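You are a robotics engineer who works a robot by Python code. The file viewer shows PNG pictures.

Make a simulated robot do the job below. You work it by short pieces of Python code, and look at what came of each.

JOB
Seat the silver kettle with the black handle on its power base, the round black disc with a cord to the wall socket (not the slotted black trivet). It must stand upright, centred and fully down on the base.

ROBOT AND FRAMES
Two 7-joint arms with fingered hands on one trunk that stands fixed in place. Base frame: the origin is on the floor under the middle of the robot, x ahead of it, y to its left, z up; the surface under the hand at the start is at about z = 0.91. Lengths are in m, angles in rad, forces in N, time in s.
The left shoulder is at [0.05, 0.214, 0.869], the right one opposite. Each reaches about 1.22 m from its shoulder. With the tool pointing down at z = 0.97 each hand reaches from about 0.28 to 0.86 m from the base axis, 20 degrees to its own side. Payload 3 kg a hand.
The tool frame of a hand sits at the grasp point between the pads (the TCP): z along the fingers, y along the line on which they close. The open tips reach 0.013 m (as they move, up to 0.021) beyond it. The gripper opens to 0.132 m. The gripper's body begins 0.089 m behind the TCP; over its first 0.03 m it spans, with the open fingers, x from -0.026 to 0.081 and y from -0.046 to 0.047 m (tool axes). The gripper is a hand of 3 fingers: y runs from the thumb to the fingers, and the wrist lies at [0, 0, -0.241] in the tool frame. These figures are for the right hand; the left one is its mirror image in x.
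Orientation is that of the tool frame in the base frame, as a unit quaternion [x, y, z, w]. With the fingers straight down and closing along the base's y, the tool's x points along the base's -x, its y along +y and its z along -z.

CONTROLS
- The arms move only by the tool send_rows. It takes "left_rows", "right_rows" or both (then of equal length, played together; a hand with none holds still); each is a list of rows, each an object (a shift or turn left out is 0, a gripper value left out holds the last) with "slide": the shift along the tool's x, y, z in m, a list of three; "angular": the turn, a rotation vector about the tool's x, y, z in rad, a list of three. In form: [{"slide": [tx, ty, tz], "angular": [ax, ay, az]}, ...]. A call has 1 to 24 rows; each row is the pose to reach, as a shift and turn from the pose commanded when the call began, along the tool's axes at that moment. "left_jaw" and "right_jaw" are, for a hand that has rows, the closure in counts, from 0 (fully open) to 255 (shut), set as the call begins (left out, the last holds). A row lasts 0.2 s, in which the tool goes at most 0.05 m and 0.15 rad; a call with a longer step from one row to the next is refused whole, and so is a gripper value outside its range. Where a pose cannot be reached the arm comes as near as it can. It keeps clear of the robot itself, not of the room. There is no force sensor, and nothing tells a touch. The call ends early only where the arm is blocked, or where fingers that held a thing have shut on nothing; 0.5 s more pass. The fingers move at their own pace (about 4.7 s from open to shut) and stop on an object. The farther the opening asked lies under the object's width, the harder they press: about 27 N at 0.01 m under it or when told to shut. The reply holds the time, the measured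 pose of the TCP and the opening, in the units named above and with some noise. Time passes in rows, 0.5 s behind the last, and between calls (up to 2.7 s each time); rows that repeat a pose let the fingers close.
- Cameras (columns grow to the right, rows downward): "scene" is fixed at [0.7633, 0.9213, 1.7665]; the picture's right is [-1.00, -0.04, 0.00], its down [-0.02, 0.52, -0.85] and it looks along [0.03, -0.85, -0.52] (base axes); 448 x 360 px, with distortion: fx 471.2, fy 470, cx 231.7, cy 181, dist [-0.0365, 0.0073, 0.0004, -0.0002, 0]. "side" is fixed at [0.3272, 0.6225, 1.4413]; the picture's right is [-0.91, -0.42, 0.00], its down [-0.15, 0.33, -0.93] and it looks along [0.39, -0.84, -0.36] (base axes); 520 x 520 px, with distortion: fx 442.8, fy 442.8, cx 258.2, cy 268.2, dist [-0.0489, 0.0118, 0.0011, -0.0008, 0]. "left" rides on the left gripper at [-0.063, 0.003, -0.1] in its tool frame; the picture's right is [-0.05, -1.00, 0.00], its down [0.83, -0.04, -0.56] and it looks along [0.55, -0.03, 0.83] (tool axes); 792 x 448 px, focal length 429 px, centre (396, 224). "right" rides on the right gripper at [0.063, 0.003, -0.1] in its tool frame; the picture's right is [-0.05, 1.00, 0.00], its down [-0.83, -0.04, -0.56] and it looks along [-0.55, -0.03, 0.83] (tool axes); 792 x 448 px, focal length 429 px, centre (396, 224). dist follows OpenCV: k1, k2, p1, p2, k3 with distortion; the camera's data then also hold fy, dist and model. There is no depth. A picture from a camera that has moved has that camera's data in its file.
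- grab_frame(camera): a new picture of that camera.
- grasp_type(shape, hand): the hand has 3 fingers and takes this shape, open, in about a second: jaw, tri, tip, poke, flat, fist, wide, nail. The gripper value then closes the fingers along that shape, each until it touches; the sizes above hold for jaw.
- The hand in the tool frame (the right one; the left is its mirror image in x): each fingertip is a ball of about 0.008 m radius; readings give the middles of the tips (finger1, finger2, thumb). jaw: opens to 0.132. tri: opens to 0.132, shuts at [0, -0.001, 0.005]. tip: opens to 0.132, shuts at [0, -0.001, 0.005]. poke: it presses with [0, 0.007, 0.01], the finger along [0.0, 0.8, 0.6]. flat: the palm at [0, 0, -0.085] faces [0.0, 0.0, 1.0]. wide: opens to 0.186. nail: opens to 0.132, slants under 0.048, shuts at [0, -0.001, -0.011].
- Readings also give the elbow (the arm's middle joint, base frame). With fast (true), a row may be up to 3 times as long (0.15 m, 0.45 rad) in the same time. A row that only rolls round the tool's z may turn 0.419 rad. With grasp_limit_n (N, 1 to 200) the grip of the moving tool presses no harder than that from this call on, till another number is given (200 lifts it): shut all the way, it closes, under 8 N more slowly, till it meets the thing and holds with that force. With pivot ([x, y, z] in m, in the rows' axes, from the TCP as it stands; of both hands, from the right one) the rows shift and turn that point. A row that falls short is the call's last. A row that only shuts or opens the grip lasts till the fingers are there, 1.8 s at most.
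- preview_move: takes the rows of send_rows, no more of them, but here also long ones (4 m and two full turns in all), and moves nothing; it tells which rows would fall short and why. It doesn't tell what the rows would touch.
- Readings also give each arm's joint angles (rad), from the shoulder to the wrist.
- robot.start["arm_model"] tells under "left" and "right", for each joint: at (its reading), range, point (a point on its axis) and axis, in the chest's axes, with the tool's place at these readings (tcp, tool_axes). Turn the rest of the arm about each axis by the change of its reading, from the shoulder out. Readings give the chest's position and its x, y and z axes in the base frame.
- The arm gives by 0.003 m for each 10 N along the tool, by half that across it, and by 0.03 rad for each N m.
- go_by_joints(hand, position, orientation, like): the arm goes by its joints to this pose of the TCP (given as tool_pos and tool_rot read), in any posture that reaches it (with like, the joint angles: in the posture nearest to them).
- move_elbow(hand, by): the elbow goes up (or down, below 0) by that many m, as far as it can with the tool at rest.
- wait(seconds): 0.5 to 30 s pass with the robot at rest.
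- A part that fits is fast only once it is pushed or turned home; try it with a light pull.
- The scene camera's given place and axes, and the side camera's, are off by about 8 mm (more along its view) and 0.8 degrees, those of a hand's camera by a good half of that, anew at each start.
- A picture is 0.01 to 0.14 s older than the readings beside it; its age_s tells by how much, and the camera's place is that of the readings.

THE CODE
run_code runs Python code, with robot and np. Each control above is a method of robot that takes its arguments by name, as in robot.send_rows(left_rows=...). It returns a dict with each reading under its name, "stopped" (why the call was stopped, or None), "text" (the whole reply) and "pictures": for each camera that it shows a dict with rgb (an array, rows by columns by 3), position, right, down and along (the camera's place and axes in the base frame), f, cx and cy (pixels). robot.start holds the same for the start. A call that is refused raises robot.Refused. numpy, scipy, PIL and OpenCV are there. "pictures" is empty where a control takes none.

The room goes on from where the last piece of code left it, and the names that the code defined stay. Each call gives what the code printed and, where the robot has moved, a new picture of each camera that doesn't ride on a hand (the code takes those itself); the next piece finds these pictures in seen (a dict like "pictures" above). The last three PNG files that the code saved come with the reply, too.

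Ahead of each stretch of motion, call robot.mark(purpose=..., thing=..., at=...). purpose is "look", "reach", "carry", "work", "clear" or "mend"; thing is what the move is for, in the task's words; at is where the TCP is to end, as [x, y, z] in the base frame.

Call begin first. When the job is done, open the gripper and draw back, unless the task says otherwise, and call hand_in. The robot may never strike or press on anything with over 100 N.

Request:
begin()

```text
The code runs in /workdir/runs/start0.
clock: 0.0
left_tool_pos: [0.5188, 0.1211, 1.1703]
left_tool_rot: [0.073, 0.997, -0.001, 0.0]
left_opening: 0.1318
left_shape: jaw
left_fingertips: [[-0.0114, 0.0734, 0.0049], [0.0118, 0.0738, 0.0049], [0.0004, -0.0749, 0.0032]]
left_joint angles: [-0.188, 0.077, -0.003, 0.288, 0.009, 0.586, 1.618]
left_elbow: [0.274, 0.1677, 1.4809]
right_tool_pos: [0.4547, -0.2793, 1.239]
right_tool_rot: [0.073, 0.997, 0.001, 0.0]
right_opening: 0.132
right_shape: jaw
right_fingertips: [[0.0122, 0.0738, 0.0051], [-0.0126, 0.0741, 0.0052], [-0.0001, -0.0755, 0.0043]]
right_joint angles: [0.197, 0.03, -0.019, 0.276, 0.04, 0.649, -1.604]
right_elbow: [0.2107, -0.2347, 1.5099]
chest position: [0.0011, -0.0001, 0.955]
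chest axes: [[1.0, 0.0, 0.0], [0.0, 1.0, 0.0], [0.0, 0.0, 1.0]]
at 0 s; pictures: scene, side
```

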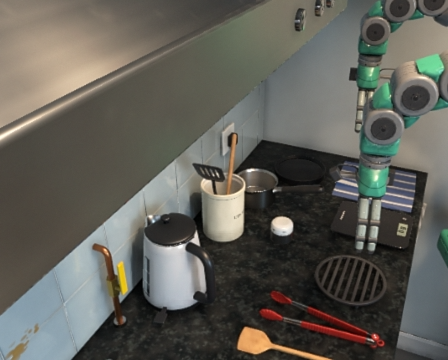

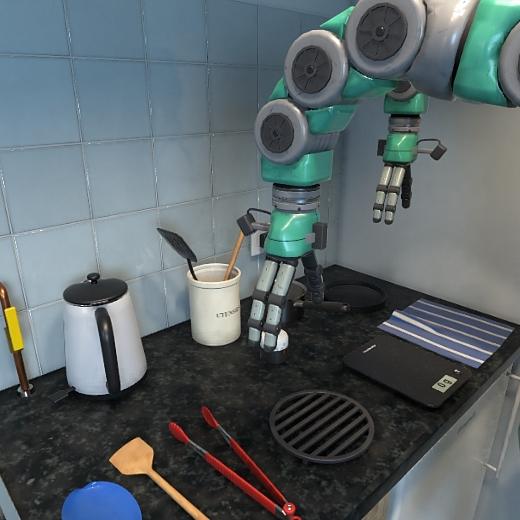

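```python
from PIL import Image
import cv2
print(robot.start.keys())
print(robot.start['arm_model'])
P={}
for c in ['scene','side','left','right']:
    r=robot.grab_frame(camera=c)
    P[c]=r['pictures'][c]
    print(c,{k:v for k,v in P[c].items() if k!='rgb'})
def save(img,name,s=1,box=None):
    im=Image.fromarray(np.asarray(img).astype(np.uint8))
    if box: im=im.crop(box)
    im=im.resize((int(im.width*s),int(im.height*s)),Image.BICUBIC); im.save(name)
save(P['left']['rgb'],'l.png',1.5);save(P['right']['rgb'],'r.png',1.5);save(P['scene']['rgb'],'s.png',3)
```

```text
dict_keys(['stopped', 'text', 'clock', 'left_tool_pos', 'left_tool_rot', 'left_opening', 'left_shape', 'left_fingertips', 'left_joint angles', 'left_elbow', 'right_tool_pos', 'right_tool_rot', 'right_opening', 'right_shape', 'right_fingertips', 'right_joint angles', 'right_elbow', 'chest position', 'chest axes', 'pictures', 'arm_model'])
{'left': {'at': [-0.1885, 0.07627, -0.00436, 0.28815, 0.00855, 0.58678, 1.61722], 'range': [[-2.46091, 2.46091], [-0.41888, 0.64577], [-0.62832, 0.62832], [-0.29671, 0.64577], [-2.86234, 2.86234], [-0.68068, 0.68068], [-3.00197, 3.00197]], 'point': [[0.05, 0.2137, -0.085], [0.067, 0.2105, 0.1504], [0.1006, 0.2038, 0.298], [0.2736, 0.1685, 0.525], [0.3466, 0.1543, 0.5393], [0.5195, 0.1206, 0.4592], [0.5195, 0.1206, 0.3992]], 'axis': [[0.0, 0.0, 1.0], [0.5623, 2.9468, 0.0], [-1.9134, 0.3651, 0.4533], [0.7574, 3.9275, 0.0336], [-0.964, 0.1875, -0.1884], [0.5728, 2.9448, -0.0002], [-0.0002, 0.0001, 1.0]], 'slides': [False, False, False, False, False, False, False], 'tcp': [0.5195, 0.1206, 0.2179], 'tool_axes': [[-0.9894, 0.1452, -0.0002], [0.1452, 0.9894, -0.0001], [0.0002, -0.0001, -1.0]]}, 'right': {'at': [0.19792, 0.02985, -0.01868, 0.27541, 0.03997, 0.64996, -1.60483],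 'range': [[-2.46091, 2.46091], [-0.41888, 0.64577], [-0.62832, 0.62832], [-0.29671, 0.64577], [-2.86234, 2.86234], [-0.68068, 0.68068], [-3.00197, 3.00197]], 'point': [[0.05, -0.2138, -0.085], [0.0567, -0.2151, 0.1513], [0.0703, -0.2164, 0.3022], [0.2087, -0.2341, 0.5552], [0.2779, -0.2467, 0.5832], [0.4547, -0.2788, 0.5269], [0.4546, -0.2788, 0.4669]], 'axis': [[0.0, 0.0, -1.0], [0.5899, 2.9414, 0.0], [1.9531, -0.3917, -0.1792], [0.7729, 3.9218, -0.1483], [0.914, -0.1661, 0.3701], [0.5365, 2.9516, 0.0], [-0.0001, 0.0, -1.0]], 'slides': [False, False, False, False, False, False, False], 'tcp': [0.4546, -0.2788, 0.2855], 'tool_axes': [[-0.9894, 0.1453, 0.0001], [0.1453, 0.9894, 0.0], [-0.0001, 0.0, -1.0]]}}
scene {'position': array([0.7633, 0.9213, 1.7665]), 'right': array([-0.9993, -0.0373,  0.    ]), 'down': array([-0.0195,  0.5226, -0.8523]), 'along': array([ 0.0318, -0.8518, -0.523 ]), 'f': 471.2, 'cx': 231.7, 'cy': 181.0, 'fy': 470.0, 'dist': array([-0.0365,  0.0073,  0.0004, -0.0002,  0.    ]), 'model': 'radial', 'age_s': 0.065}
side {'position': array([0.3272, 0.6225, 1.4413]), 'right': array([-0.9061, -0.4231,  0.    ]), 'down': array([-0.1541,  0.3301, -0.9313]), 'along': array([ 0.394 , -0.8439, -0.3643]), 'f': 442.8, 'cx': 258.2, 'cy': 268.2, 'fy': 442.8, 'dist': array([-0.0489,  0.0118,  0.0011, -0.0008,  0.    ]), 'model': 'radial', 'age_s': 0.075}
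left {'position': array([0.5817, 0.1165, 1.272 ]), 'right': array([-0.0935, -0.9956, -0.0011]), 'down': array([-0.8282,  0.0771,  0.5551]), 'along': array([-0.5526,  0.0528, -0.8319]), 'f': 428.9, 'cx': 396.0, 'cy': 224.0, 'age_s': 0.04}
right {'position': array([ 0.3933, -0.2687,  1.3396]), 'right': array([1.954e-01, 9.807e-01, 6.000e-04]), 'down': array([ 0.8154, -0.1628,  0.5554]), 'along': array([ 0.5448, -0.1081, -0.8316]), 'f': 428.9, 'cx': 396.0, 'cy': 224.0, 'age_s': 0.016}
at 0 s; pictures: l.png, r.png, s.png
```

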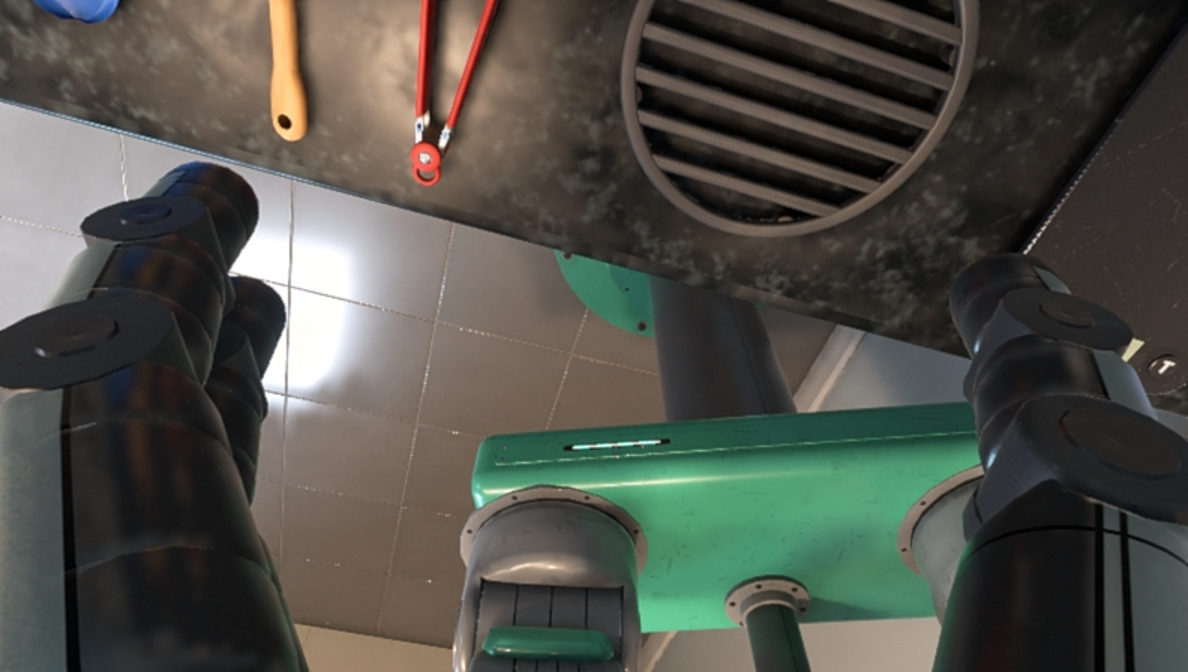

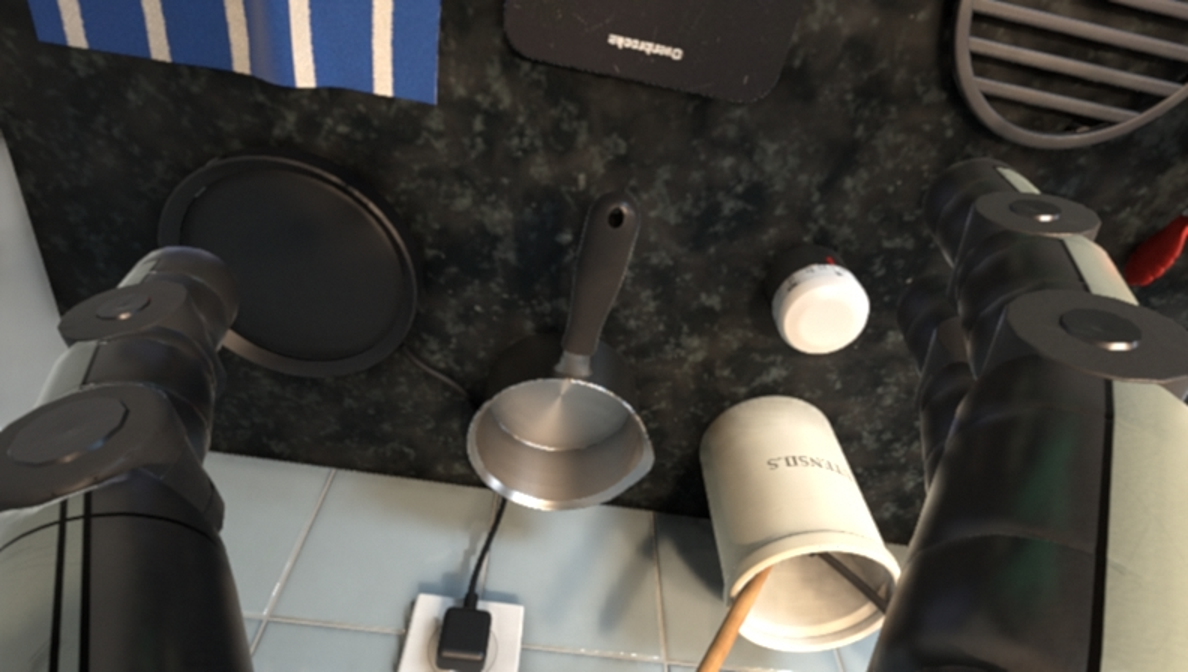

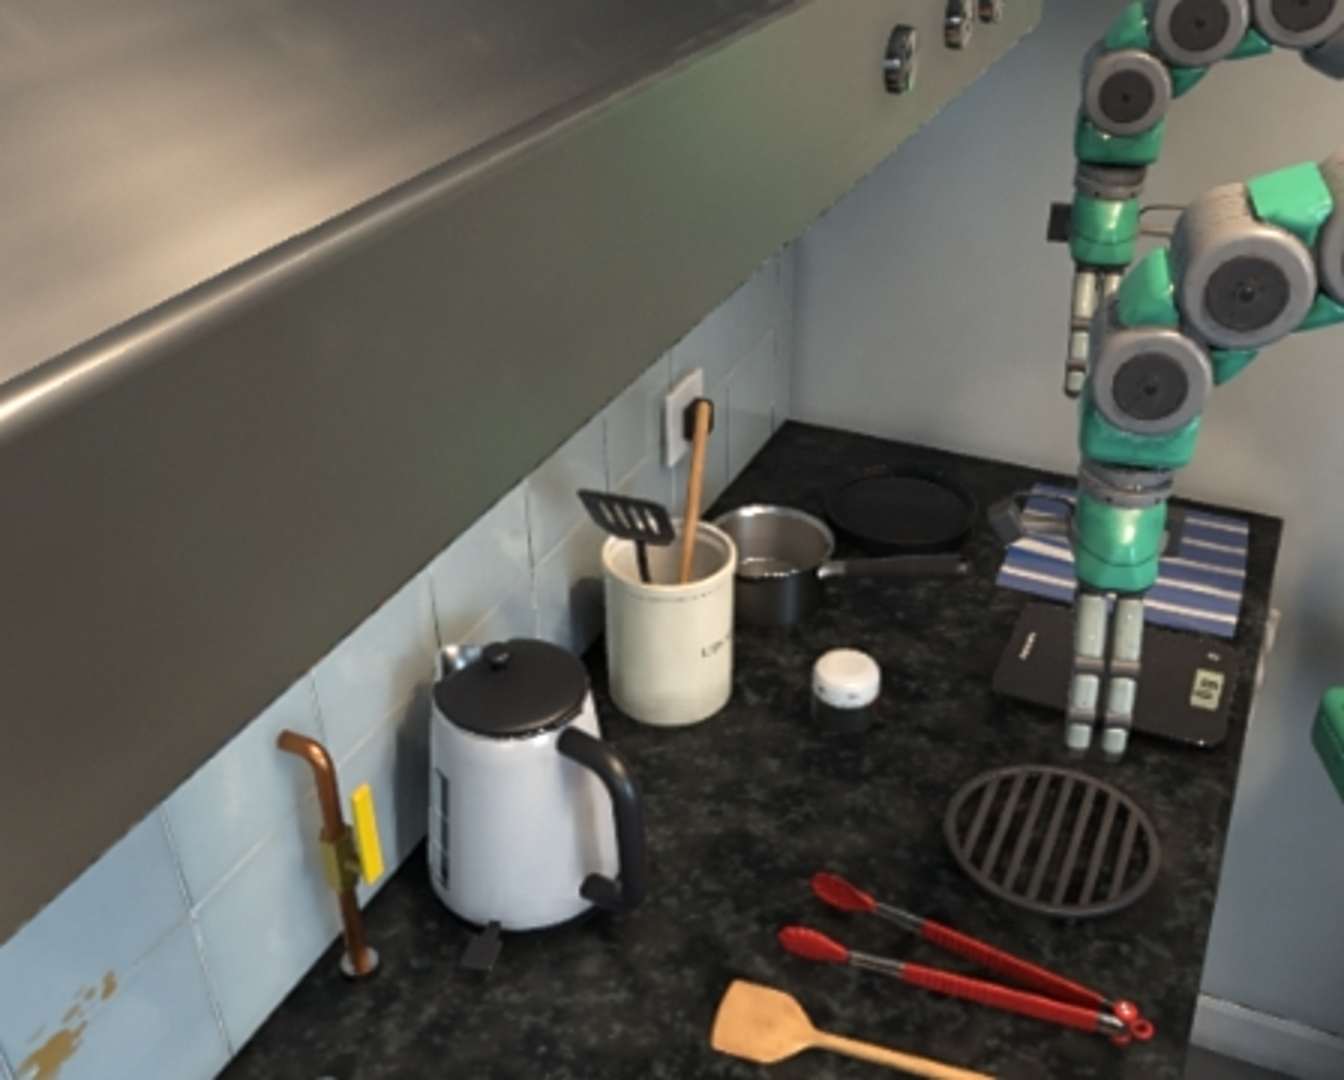

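```python
def avg(c,n=6):
    ims=[robot.grab_frame(camera=c)['pictures'][c] for _ in range(n)]
    p=dict(ims[-1]); p['rgb']=np.mean([i['rgb'].astype(float) for i in ims],0); return p
for c in P: P[c]=avg(c)
def gam(img,g=0.6): return (255*(np.clip(img,0,255)/255.)**g)
def zoom(p,box,s,name,g=1.0,grid=20):
    im=Image.fromarray(gam(p['rgb'],g).astype(np.uint8)).crop(box)
    im=im.resize((im.width*s,im.height*s),Image.BICUBIC)
    from PIL import ImageDraw
    d=ImageDraw.Draw(im)
    if grid:
        for x in range((box[0]//grid+1)*grid,box[2],grid):
            X=(x-box[0]+.5)*s; d.line([(X,0),(X,10)],fill=(255,255,0)); d.text((X+2,10),str(x),fill=(255,255,0))
            for y in range((box[1]//grid+1)*grid,box[3],grid):
                Y=(y-box[1]+.5)*s; d.ellipse([X-1,Y-1,X+1,Y+1],fill=(255,255,0))
        for y in range((box[1]//grid+1)*grid,box[3],grid):
            Y=(y-box[1]+.5)*s; d.line([(0,Y),(10,Y)],fill=(255,255,0)); d.text((12,Y),str(y),fill=(255,255,0))
    im.save(name); return im
zoom(P['side'],(30,255,180,415),7,'a.png',0.7,10)
zoom(P['scene'],(125,195,235,335),8,'b.png',0.7,10)
zoom(P['right'],(80,80,340,290),5,'c.png',0.55,20)
```

```text
at 0 s; pictures: a.png, b.png, c.png
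```

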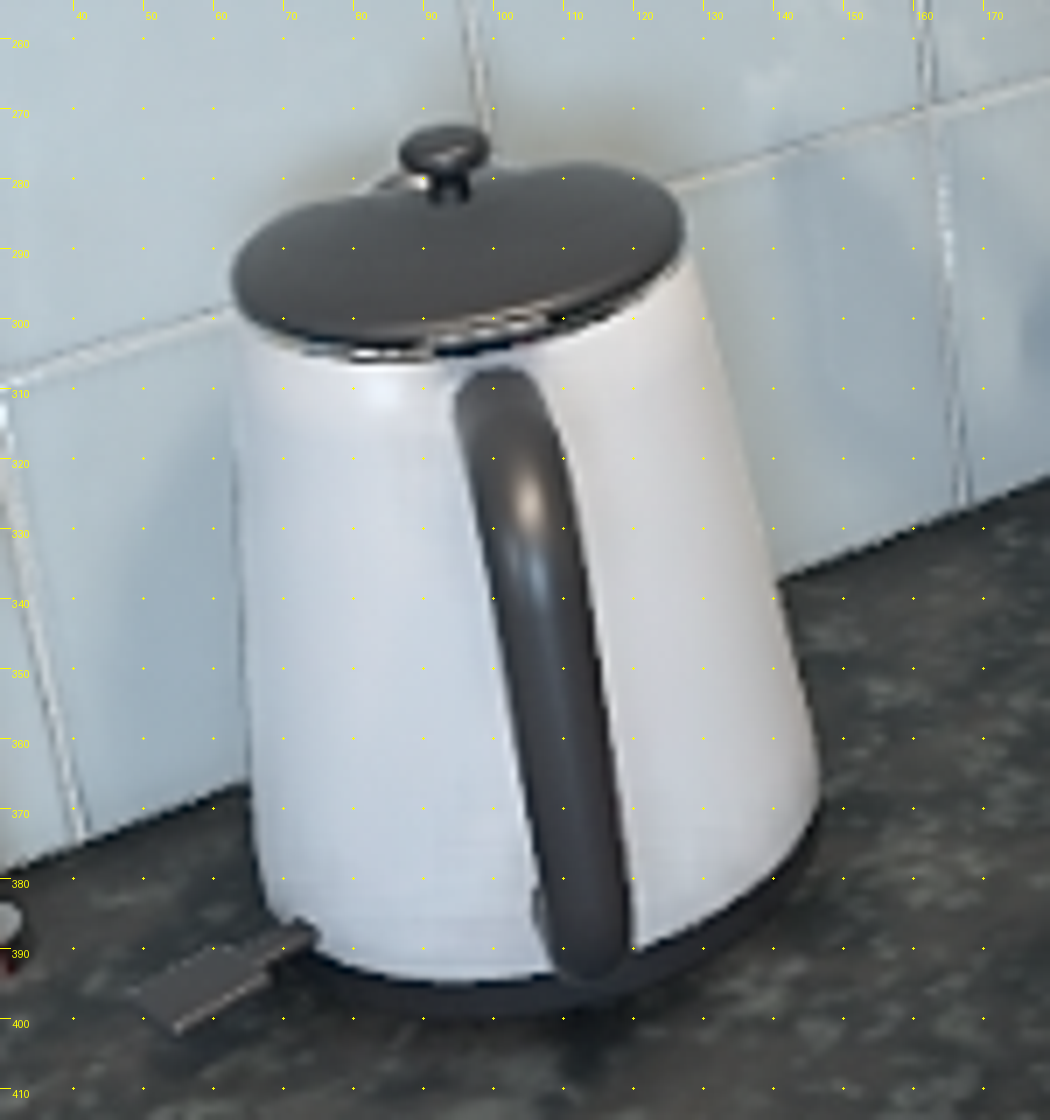

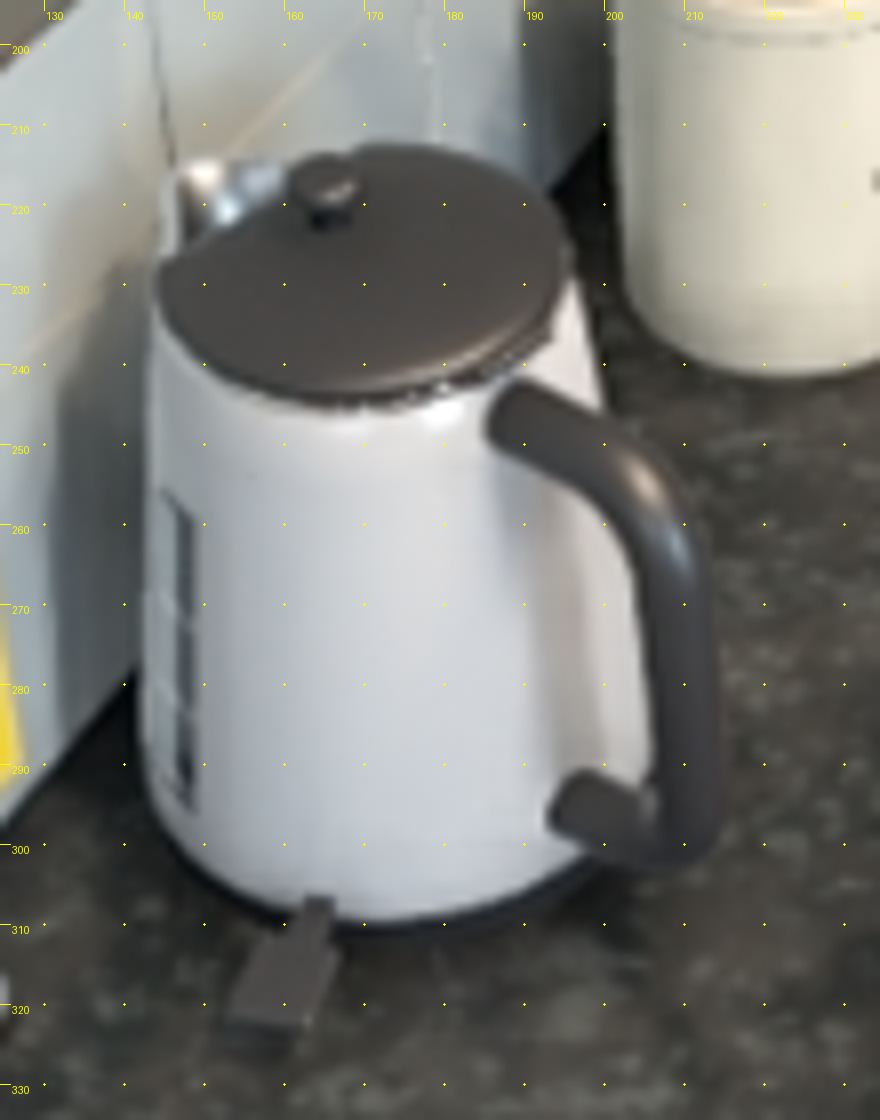

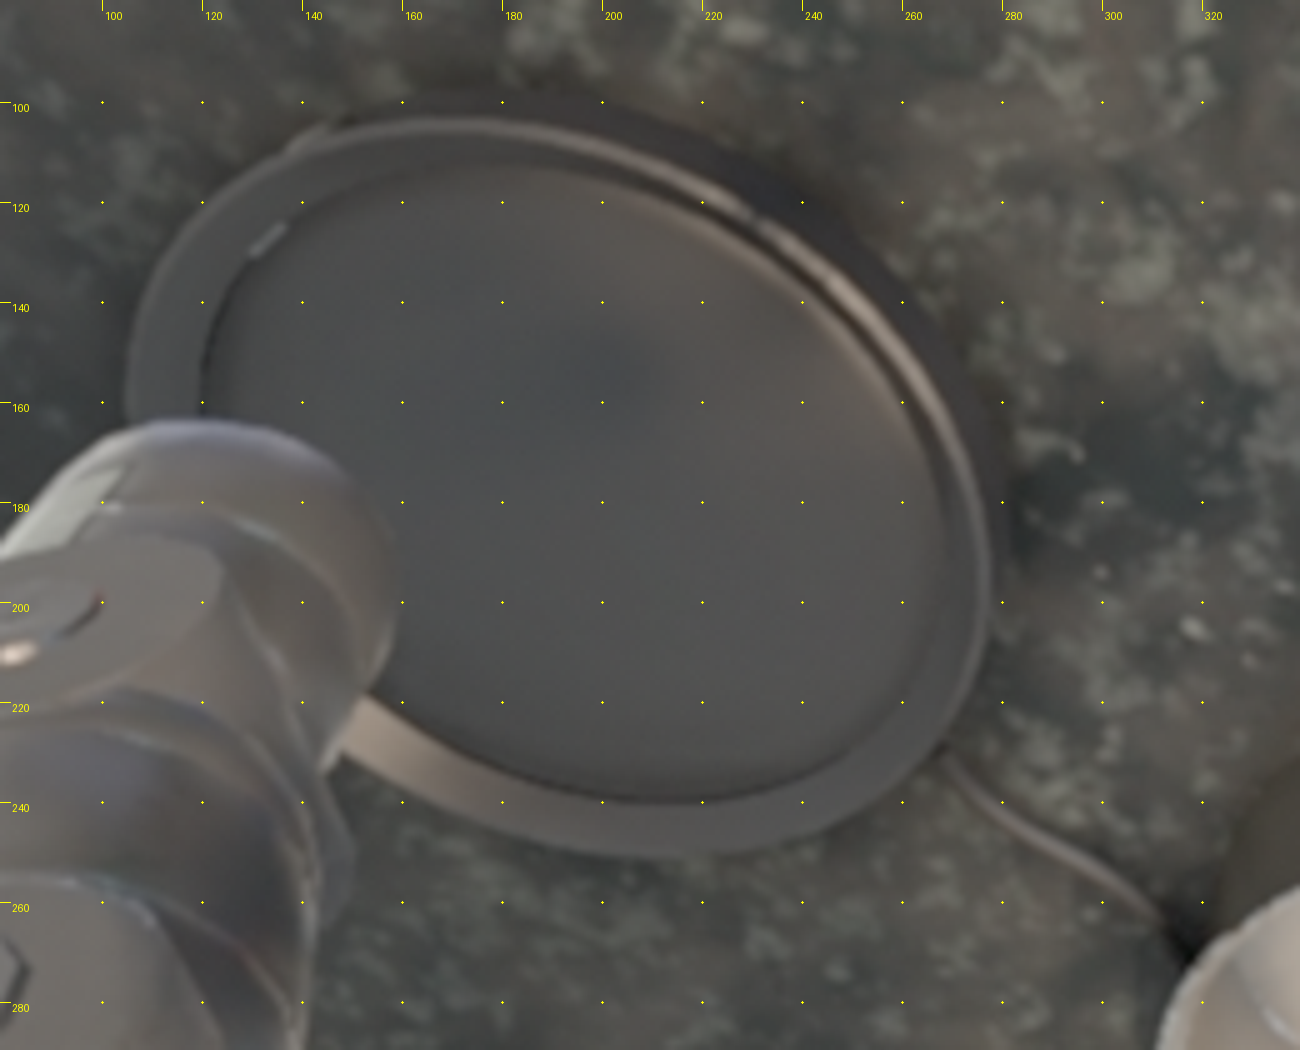

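```python
zoom(P['side'],(180,220,520,480),4,'a.png',0.55,20)
zoom(P['scene'],(190,110,440,360),5,'b.png',0.55,10)
zoom(P['right'],(280,0,792,448),3,'c.png',0.65,20)
```

```text
at 0 s; pictures: a.png, b.png, c.png
```

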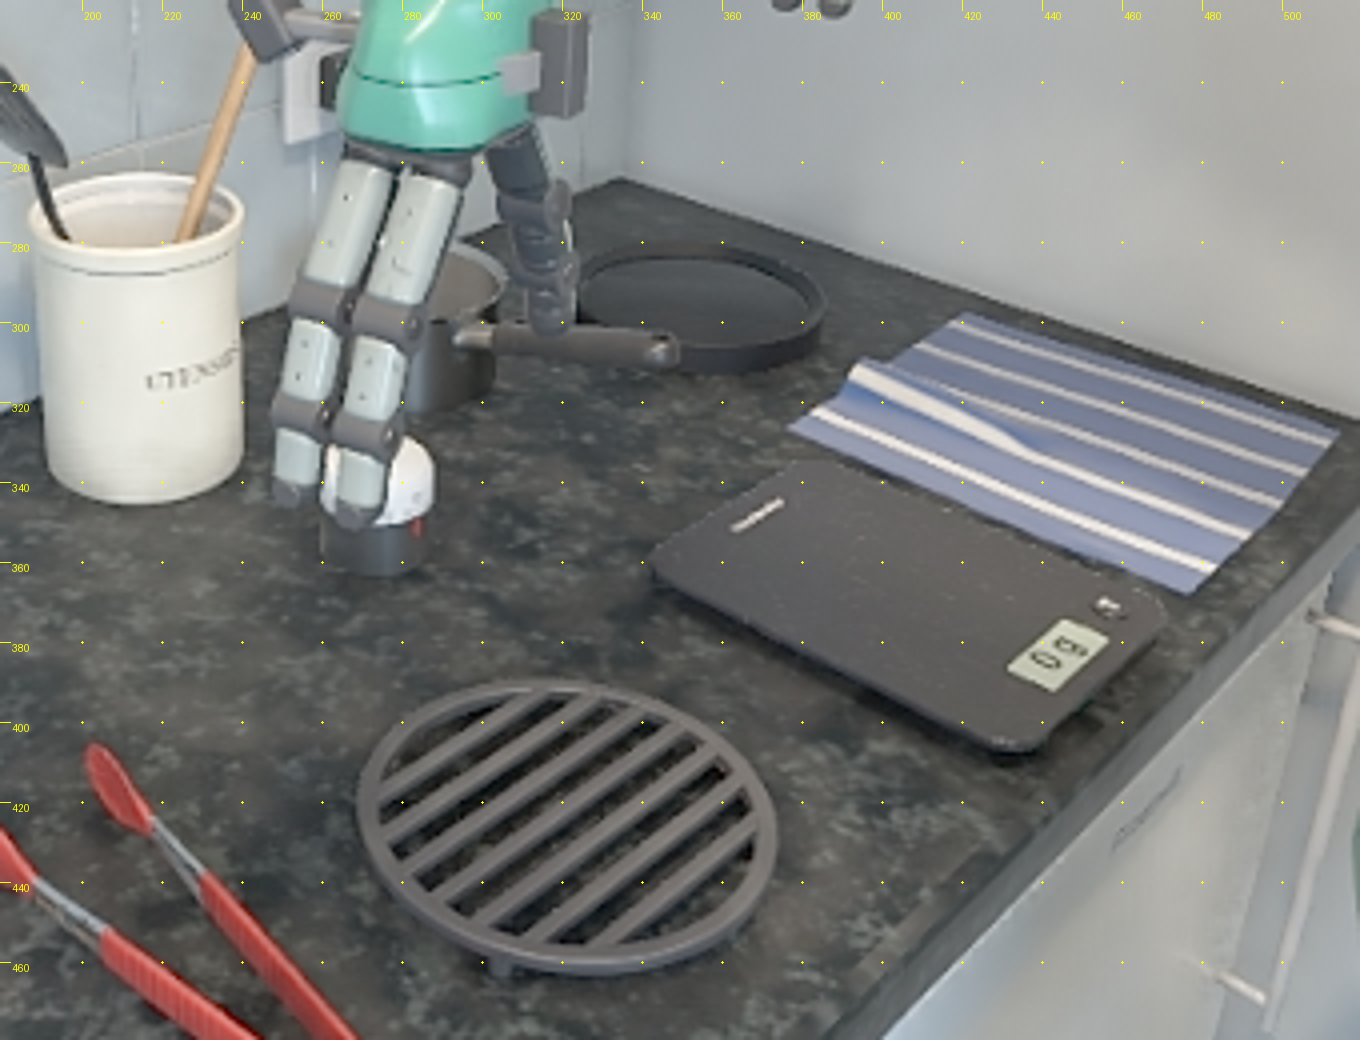

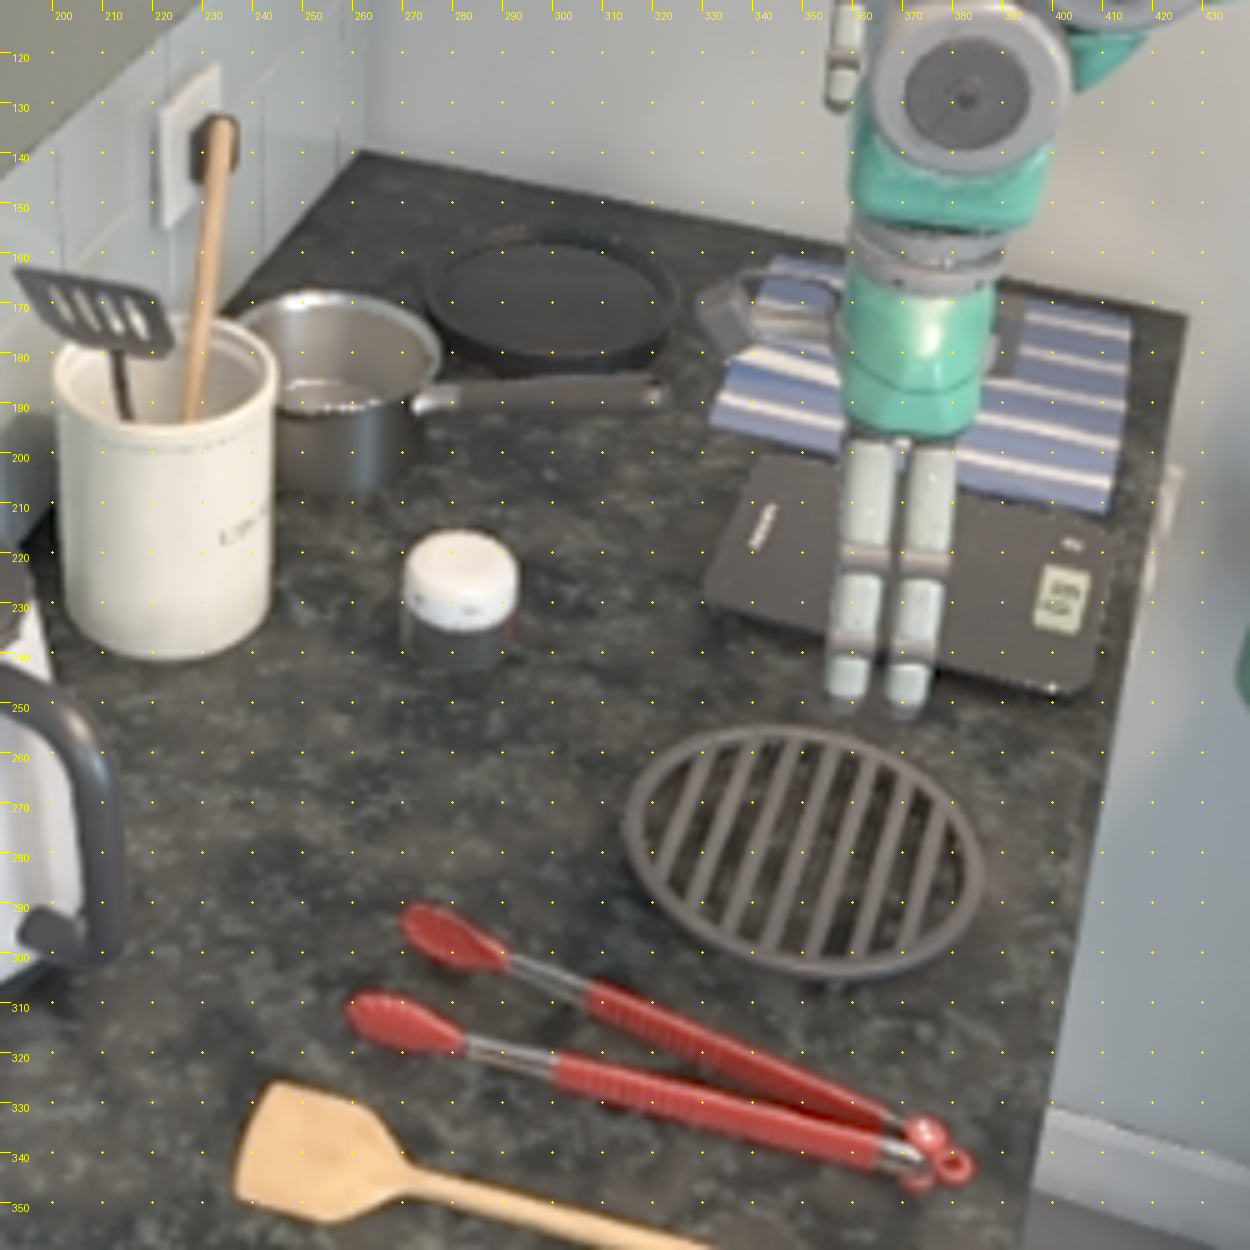

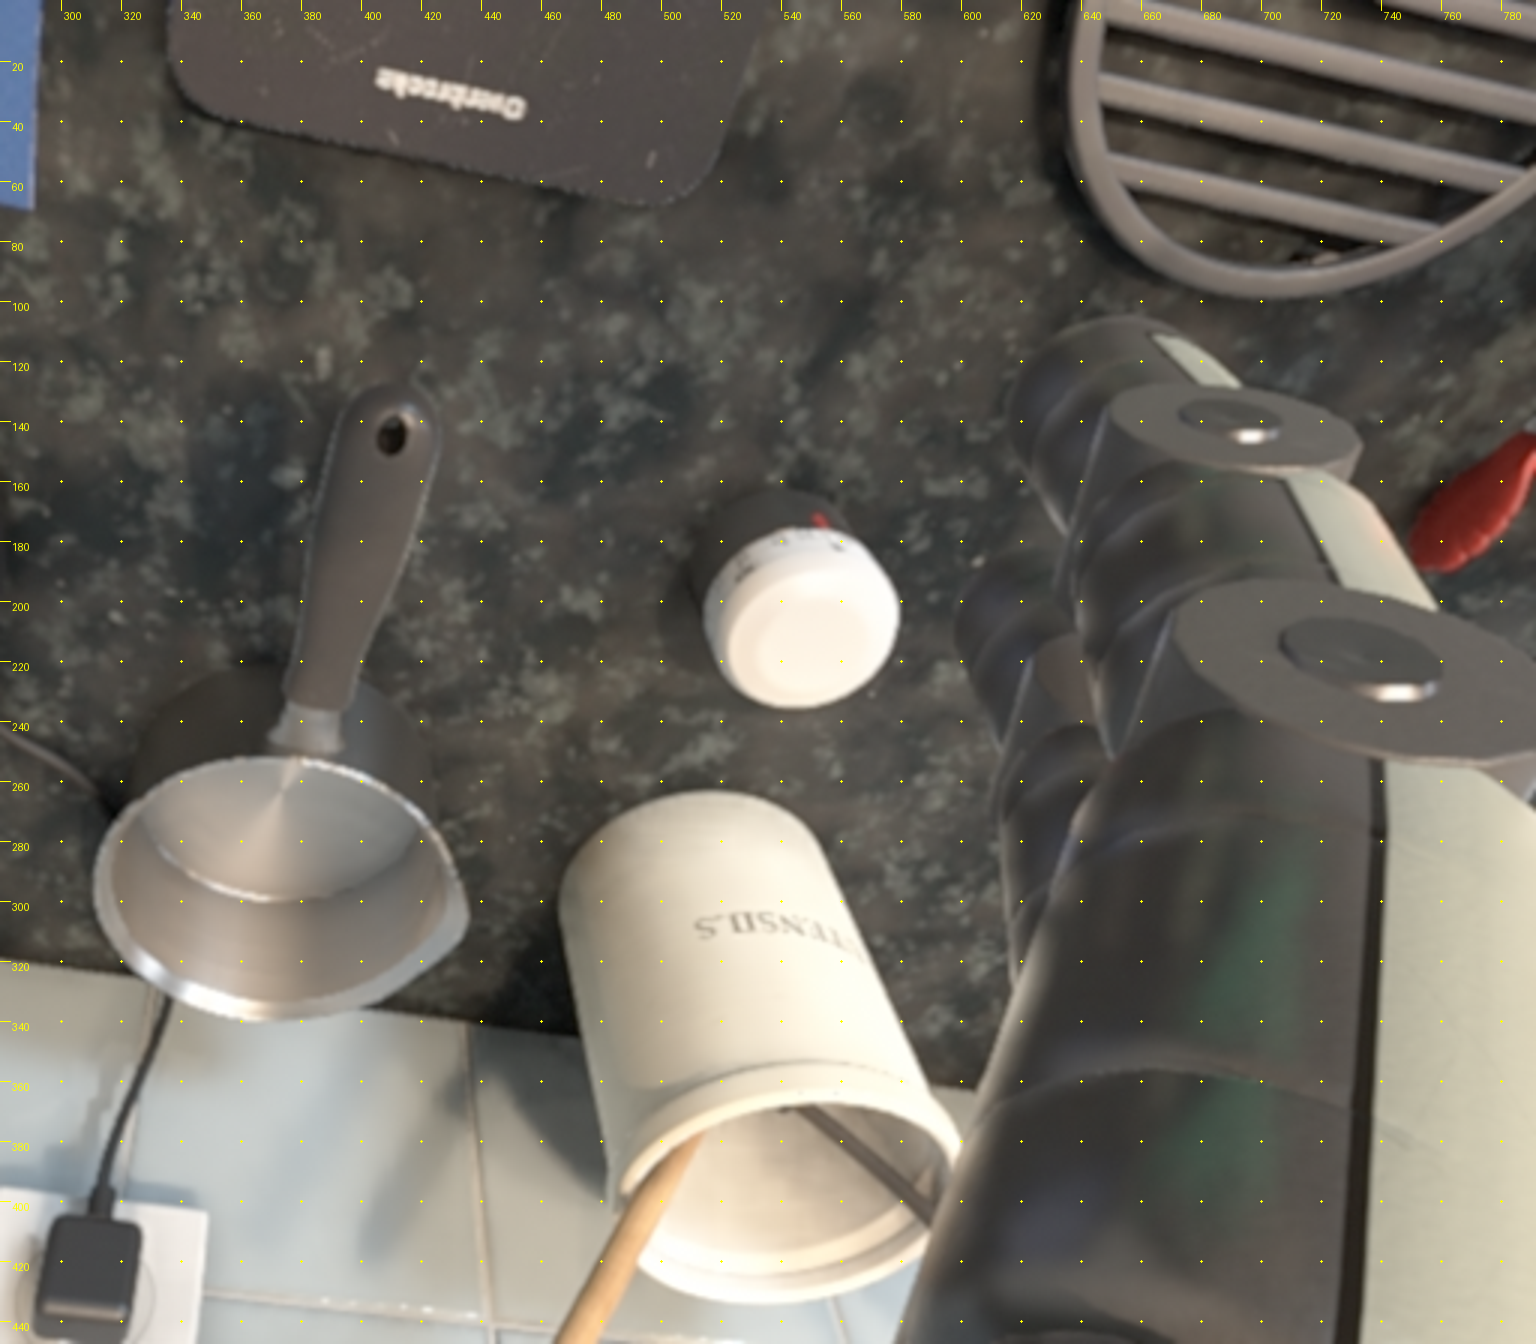

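```python
from scipy.spatial.transform import Rotation as Rot
from scipy.optimize import least_squares
np.set_printoptions(precision=4,suppress=True)
def Kd(p):
    K=np.array([[p['f'],0,p['cx']],[0,p.get('fy',p['f']),p['cy']],[0,0,1.]]); return K,np.array(p.get('dist',np.zeros(5)),float)
def Rc(p):
    M=np.array([p['right'],p['down'],p['along']],float); U,_,V=np.linalg.svd(M); return U@V
def ray(p,uv):
    K,d=Kd(p); n=cv2.undistortPoints(np.array([[uv]],float),K,d)[0,0]
    v=Rc(p).T@np.array([n[0],n[1],1]); return np.array(p['position']),v/np.linalg.norm(v)
def proj(p,X):
    K,d=Kd(p); X=np.atleast_2d(X); Y=(X-p['position'])@Rc(p).T
    return cv2.projectPoints(Y.astype(float),np.zeros(3),np.zeros(3),K,d)[0][:,0]
def onz(p,uv,z):
    o,v=ray(p,uv); return o+v*(z-o[2])/v[2]
def tri(obs,PP=None):
    PP=PP or P
    A=np.zeros((3,3));b=np.zeros(3)
    for c,uv in obs.items():
        o,v=ray(PP[c],uv); M=np.eye(3)-np.outer(v,v); A+=M;b+=M@o
    X=np.linalg.solve(A,b); return X,{c:(proj(PP[c],X)[0]-uv).round(1) for c,uv in obs.items()}
C={
'knob':dict(side=(93,275.5),scene=(165,216.5)),
'lev1':dict(side=(55,402),scene=(163,322.5)),
'lev2':dict(side=(48.3,396.5),scene=(152.5,321.5)),
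'corner':dict(side=(334.5,264),scene=(261.5,139.7)),
'towel1':dict(side=(376.3,326.5),scene=(331.5,194.3),right=(291,69)),
'towel2':dict(side=(477.3,367.7),scene=(411,212)),
'towel3':dict(side=(514,327.5),scene=(415.7,173)),
'towel4':dict(side=(421,297.5),scene=(344.5,160.3),right=(25,26)),
'logo':dict(side=(368.7,348.2),scene=(342,214.7),right=(429.5,31)),
'lcd':dict(side=(444,383),scene=(402,229.3)),
'panhole':dict(side=(344,305),scene=(319,186),right=(410,145)),
'tongtip':dict(side=(202.5,405.5),scene=(270.5,292),right=(752,187)),
'tongpin':dict(side=(289.5,508.5),scene=(375,336),left=(283.5,105.5)),
'red':dict(side=(283.7,351),scene=(292,235),right=(553,173)),
}
for k,o in C.items(): print(k,*tri(o))
print('base',onz(P['right'],(197,178),0.93))
st=robot.start
for h in ['left','right']:
    R=Rot.from_quat(st[h+'_tool_rot']).as_matrix()
    T=np.array(st[h+'_fingertips'])@R.T+st[h+'_tool_pos']
    print(h,T,proj(P['side'],T),proj(P['scene'],T))
zoom(P['side'],(350,130,460,240),8,'a.png',0.7,10)
zoom(P['side'],(0,380,320,520),4,'b.png',0.7,20)
zoom(P['scene'],(330,50,420,150),8,'c.png',0.7,10)
```

```text
knob [0.9523 0.0388 1.1195] {'side': array([ 0.9, -1.8]), 'scene': array([-0.3,  1.6])}
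lev1 [0.95   0.1768 0.9172] {'side': array([ 0.8, -1.8]), 'scene': array([-0.1,  1.5])}
lev2 [0.9756 0.1711 0.9153] {'side': array([ 0.5, -1. ]), 'scene': array([-0. ,  0.8])}
corner [ 0.7067 -0.8483  0.8792] {'side': array([ 0.8, -1.5]), 'scene': array([-0.5,  1.4])}
towel1 [ 0.4772 -0.3927  0.9065] {'side': array([-1.6, -2.7]), 'scene': array([1.2, 2.3]), 'right': array([-2.9, -0.4])}
towel2 [ 0.2323 -0.3345  0.8851] {'side': array([ 1.1, -2.1]), 'scene': array([-0.5,  1.5])}
towel3 [ 0.1388 -0.5998  0.8758] {'side': array([ 1.5, -2.2]), 'scene': array([-0.8,  1.7])}
towel4 [ 0.3934 -0.6283  0.9033] {'side': array([-1.4, -2.4]), 'scene': array([1.4, 2.9]), 'right': array([-5.7,  1.9])}
logo [ 0.4673 -0.2545  0.9231] {'side': array([-1.2, -3.1]), 'scene': array([1.1, 2.4]), 'right': array([-2.2, -0. ])}
lcd [ 0.2982 -0.211   0.9069] {'side': array([ 1.1, -2.6]), 'scene': array([-0.5,  1.9])}
panhole [ 0.5392 -0.2885  1.0014] {'side': array([-1.5, -3.5]), 'scene': array([1.6, 3. ]), 'right': array([-3.5,  1.4])}
tongtip [0.6966 0.0725 0.9213] {'side': array([-0.6, -1.6]), 'scene': array([1. , 1.2]), 'right': array([-1.4,  0.4])}
tongpin [0.4741 0.2155 0.9328] {'side': array([-2.3, -4.1]), 'scene': array([0.2, 2.7]), 'left': array([3.6, 5.2])}
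red [ 0.6287 -0.1469  0.9304] {'side': array([-1.3, -1.5]), 'scene': array([0.8, 0.9]), 'right': array([-1.4, -0.9])}
base [ 0.5618 -0.5194  0.93  ]
left [[0.5408 0.192  1.1653]
 [0.5179 0.1958 1.1653]
 [0.5075 0.0471 1.1672]] [[248.9843 334.4914]
 [264.586  339.9348]
 [312.1661 293.4728]] [[357.9252 249.4718]
 [369.935  250.9555]
 [360.6824 207.2879]]
right [[ 0.4534 -0.2045  1.234 ]
 [ 0.478  -0.2078  1.2339]
 [ 0.4438 -0.354   1.2345]] [[384.2107 215.0493]
 [371.4115 213.2756]
 [401.1735 199.5382]] [[366.2202 131.9955]
 [356.5512 131.3111]
 [358.8582 109.4941]]
at 0 s; pictures: a.png, b.png, c.png
```

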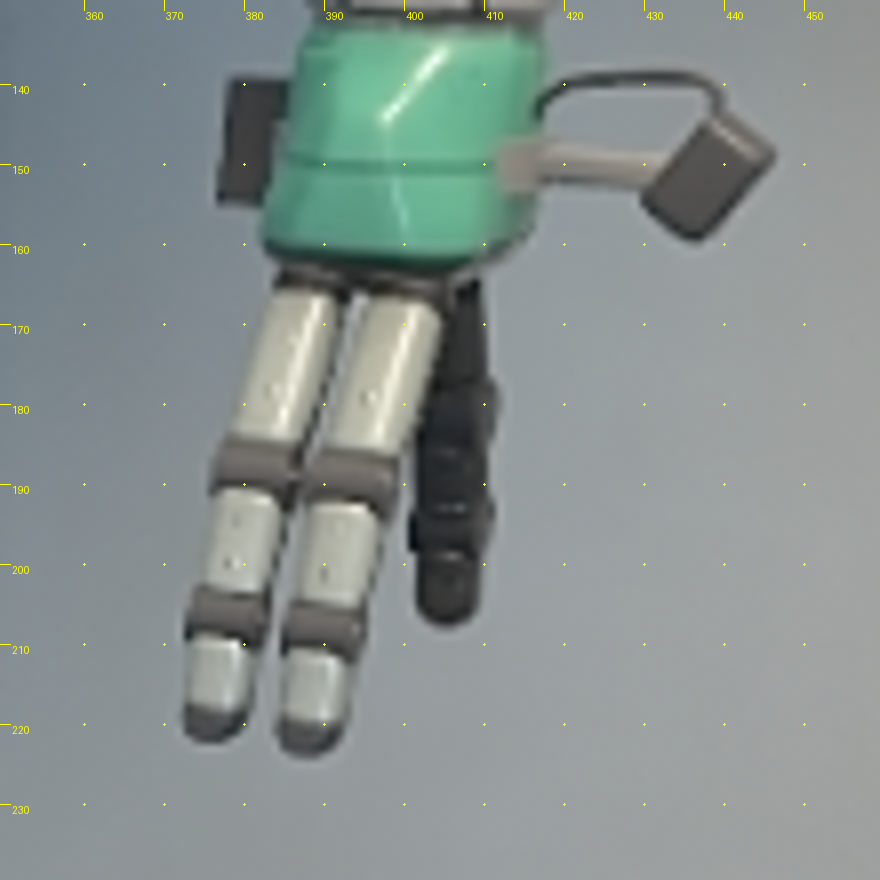

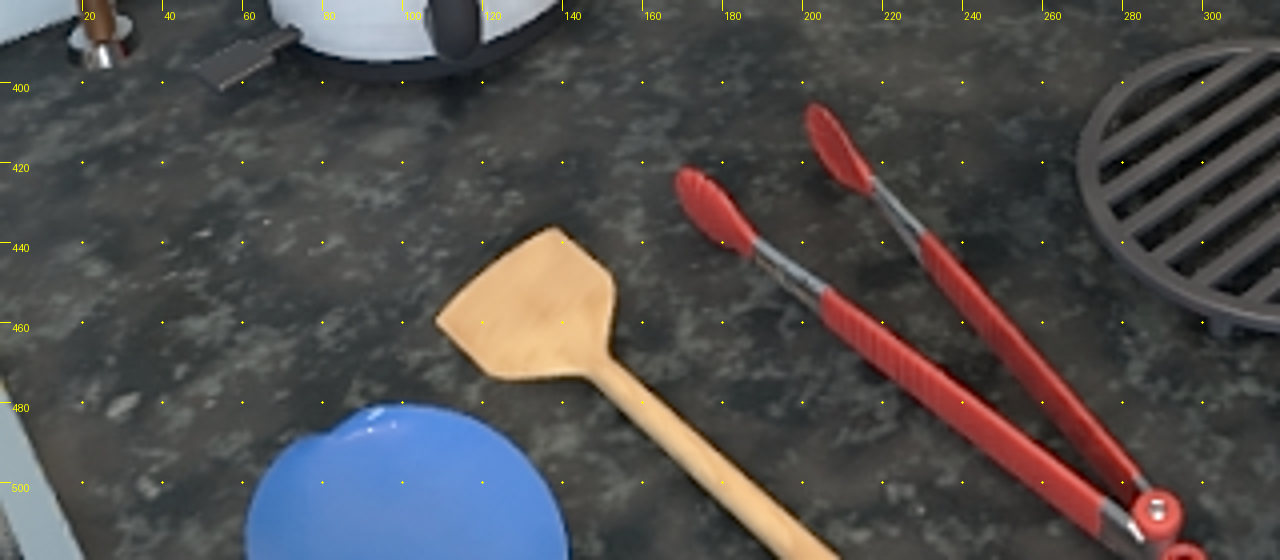

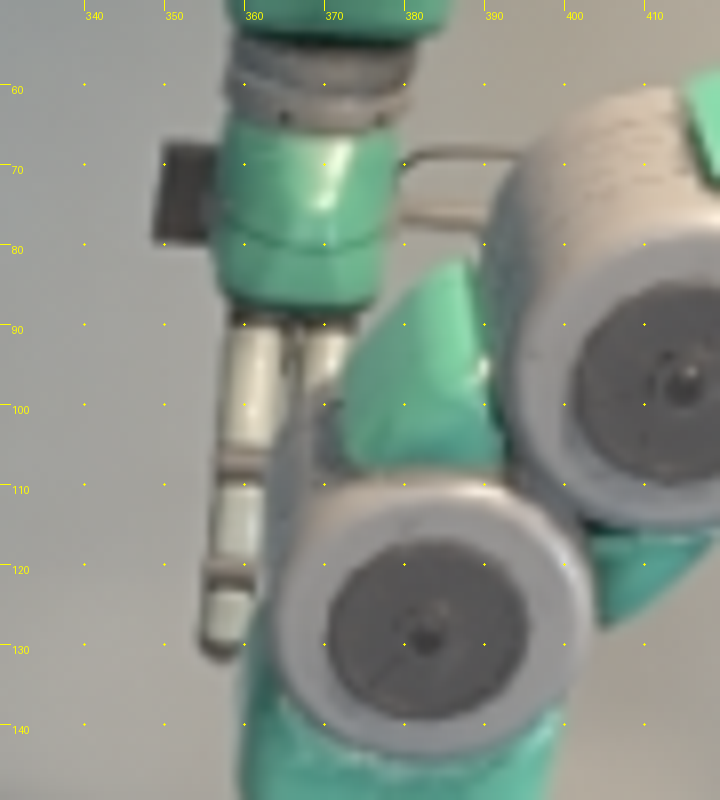

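```python
tips={}
for h in ['left','right']:
    R=Rot.from_quat(st[h+'_tool_rot']).as_matrix()
    tips[h]=np.array(st[h+'_fingertips'])@R.T+st[h+'_tool_pos']
known=[('side',tips['right'][0],(388,220.2)),('side',tips['right'][1],(376,218.5)),('side',tips['right'][2],(405.3,204)),
('side',tips['left'][0],(253,340.7)),('side',tips['left'][1],(269,346.3)),('side',tips['left'][2],(316.5,298.3)),
('scene',tips['left'][0],(358.7,248)),('scene',tips['left'][1],(370.7,249.5)),('scene',tips['right'][1],(357.2,129.3))]
C['spat1']=dict(side=(138,436.3),scene=(244,325.7))
C['spat2']=dict(side=(108.3,459.5),scene=(236,349))
cams=['scene','side','left','right']
def adj(p,x):
    q=dict(p); M=Rc(p)@Rot.from_rotvec(x[3:6]).as_matrix().T
    q['right'],q['down'],q['along']=M; q['position']=np.array(p['position'])+x[:3]; return q
names=list(C)
X0=np.array([tri(C[k])[0] for k in names])
def res(x):
    Q={c:adj(P[c],x[6*i:6*i+6]) for i,c in enumerate(cams)}
    X=x[25:].reshape(-1,3); r=[]; zt=x[24]
    for i,c in enumerate(cams):
        s=1 if i<2 else .55
        r+=list(x[6*i:6*i+3]/(0.006*s))+list(x[6*i+3:6*i+6]/(0.009*s))
    for k,Xk in zip(names,X):
        for c,uv in C[k].items(): r+=list((proj(Q[c],Xk)[0]-uv)/(0.6 if c in('side','scene') else 1.0)/(2 if k in('tongtip','panhole') else 1))
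        if k.startswith('towel'): r.append((Xk[2]-zt-0.002)/0.002)
        if k=='corner': r.append((Xk[2]-zt)/0.001)
    r.append((zt-0.91)/0.005)
    for c,Xk,uv in known: r+=list((proj(Q[c],Xk)[0]-uv)/0.8)
    return np.array(r)
s=least_squares(res,np.r_[np.zeros(24),0.91,X0.ravel()])
print(s.cost,s.x[:24].reshape(4,6),s.x[24])
Q={c:adj(P[c],s.x[6*i:6*i+6]) for i,c in enumerate(cams)}
for k in names: print(k,*tri(C[k],Q))
ZT=s.x[24]
```

```text
12.986003685065018 [[ 0.0025 -0.0027 -0.0004  0.0037 -0.0021 -0.0034]
 [ 0.003  -0.0006  0.005  -0.0038 -0.0009  0.0065]
 [-0.0019 -0.0015  0.0001 -0.0011  0.0015  0.0008]
 [ 0.0032  0.      0.0027 -0.0003 -0.0035  0.0035]] 0.9094494676644778
knob [0.9492 0.0526 1.1305] {'side': array([ 0.2, -0.4]), 'scene': array([-0.1,  0.4])}
lev1 [0.949  0.1854 0.9287] {'side': array([ 0.2, -0.3]), 'scene': array([-0. ,  0.3])}
lev2 [0.9742 0.18   0.9271] {'side': array([-0.2,  0.4]), 'scene': array([ 0. , -0.4])}
corner [ 0.7056 -0.7865  0.9085] {'side': array([ 0.1, -0.2]), 'scene': array([-0.1,  0.2])}
towel1 [ 0.4824 -0.3894  0.9112] {'side': array([-0.2,  0. ]), 'scene': array([-0. , -0.1]), 'right': array([-0.1, -0.6])}
towel2 [ 0.2472 -0.296   0.9114] {'side': array([-0.2,  0.3]), 'scene': array([ 0.1, -0.2])}
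towel3 [ 0.1619 -0.5362  0.9106] {'side': array([ 0.2, -0.3]), 'scene': array([-0.1,  0.3])}
towel4 [ 0.3999 -0.6182  0.9121] {'side': array([-0.1, -0.1]), 'scene': array([0.3, 0.3]), 'right': array([-0.3,  1.3])}
logo [ 0.4723 -0.2524  0.9268] {'side': array([ 0.1, -0. ]), 'scene': array([-0.,  0.]), 'right': array([0.1, 0.1])}
lcd [ 0.3092 -0.1835  0.9278] {'side': array([-0.,  0.]), 'scene': array([ 0., -0.])}
panhole [ 0.5439 -0.2857  1.0053] {'side': array([-0. , -0.6]), 'scene': array([0.4, 0.7]), 'right': array([-0.7,  1.5])}
tongtip [0.7006 0.075  0.9254] {'side': array([0.1, 1.2]), 'scene': array([ 0. , -0.6]), 'right': array([0.2, 0.9])}
tongpin [0.4766 0.2147 0.9349] {'side': array([-0.1, -0.3]), 'scene': array([0.1, 0.2]), 'left': array([0.2, 0.1])}
red [ 0.6332 -0.1443  0.9344] {'side': array([-0.2,  1.3]), 'scene': array([-0.3, -1.1]), 'right': array([ 0.6, -0.8])}
spat1 [0.7645 0.1775 0.916 ] {'side': array([ 0.1, -0.4]), 'scene': array([0. , 0.3])}
spat2 [0.7814 0.2329 0.9051] {'side': array([-0.1,  0.3]), 'scene': array([-0. , -0.2])}
at 0 s; pictures: none, as the robot has not moved
```

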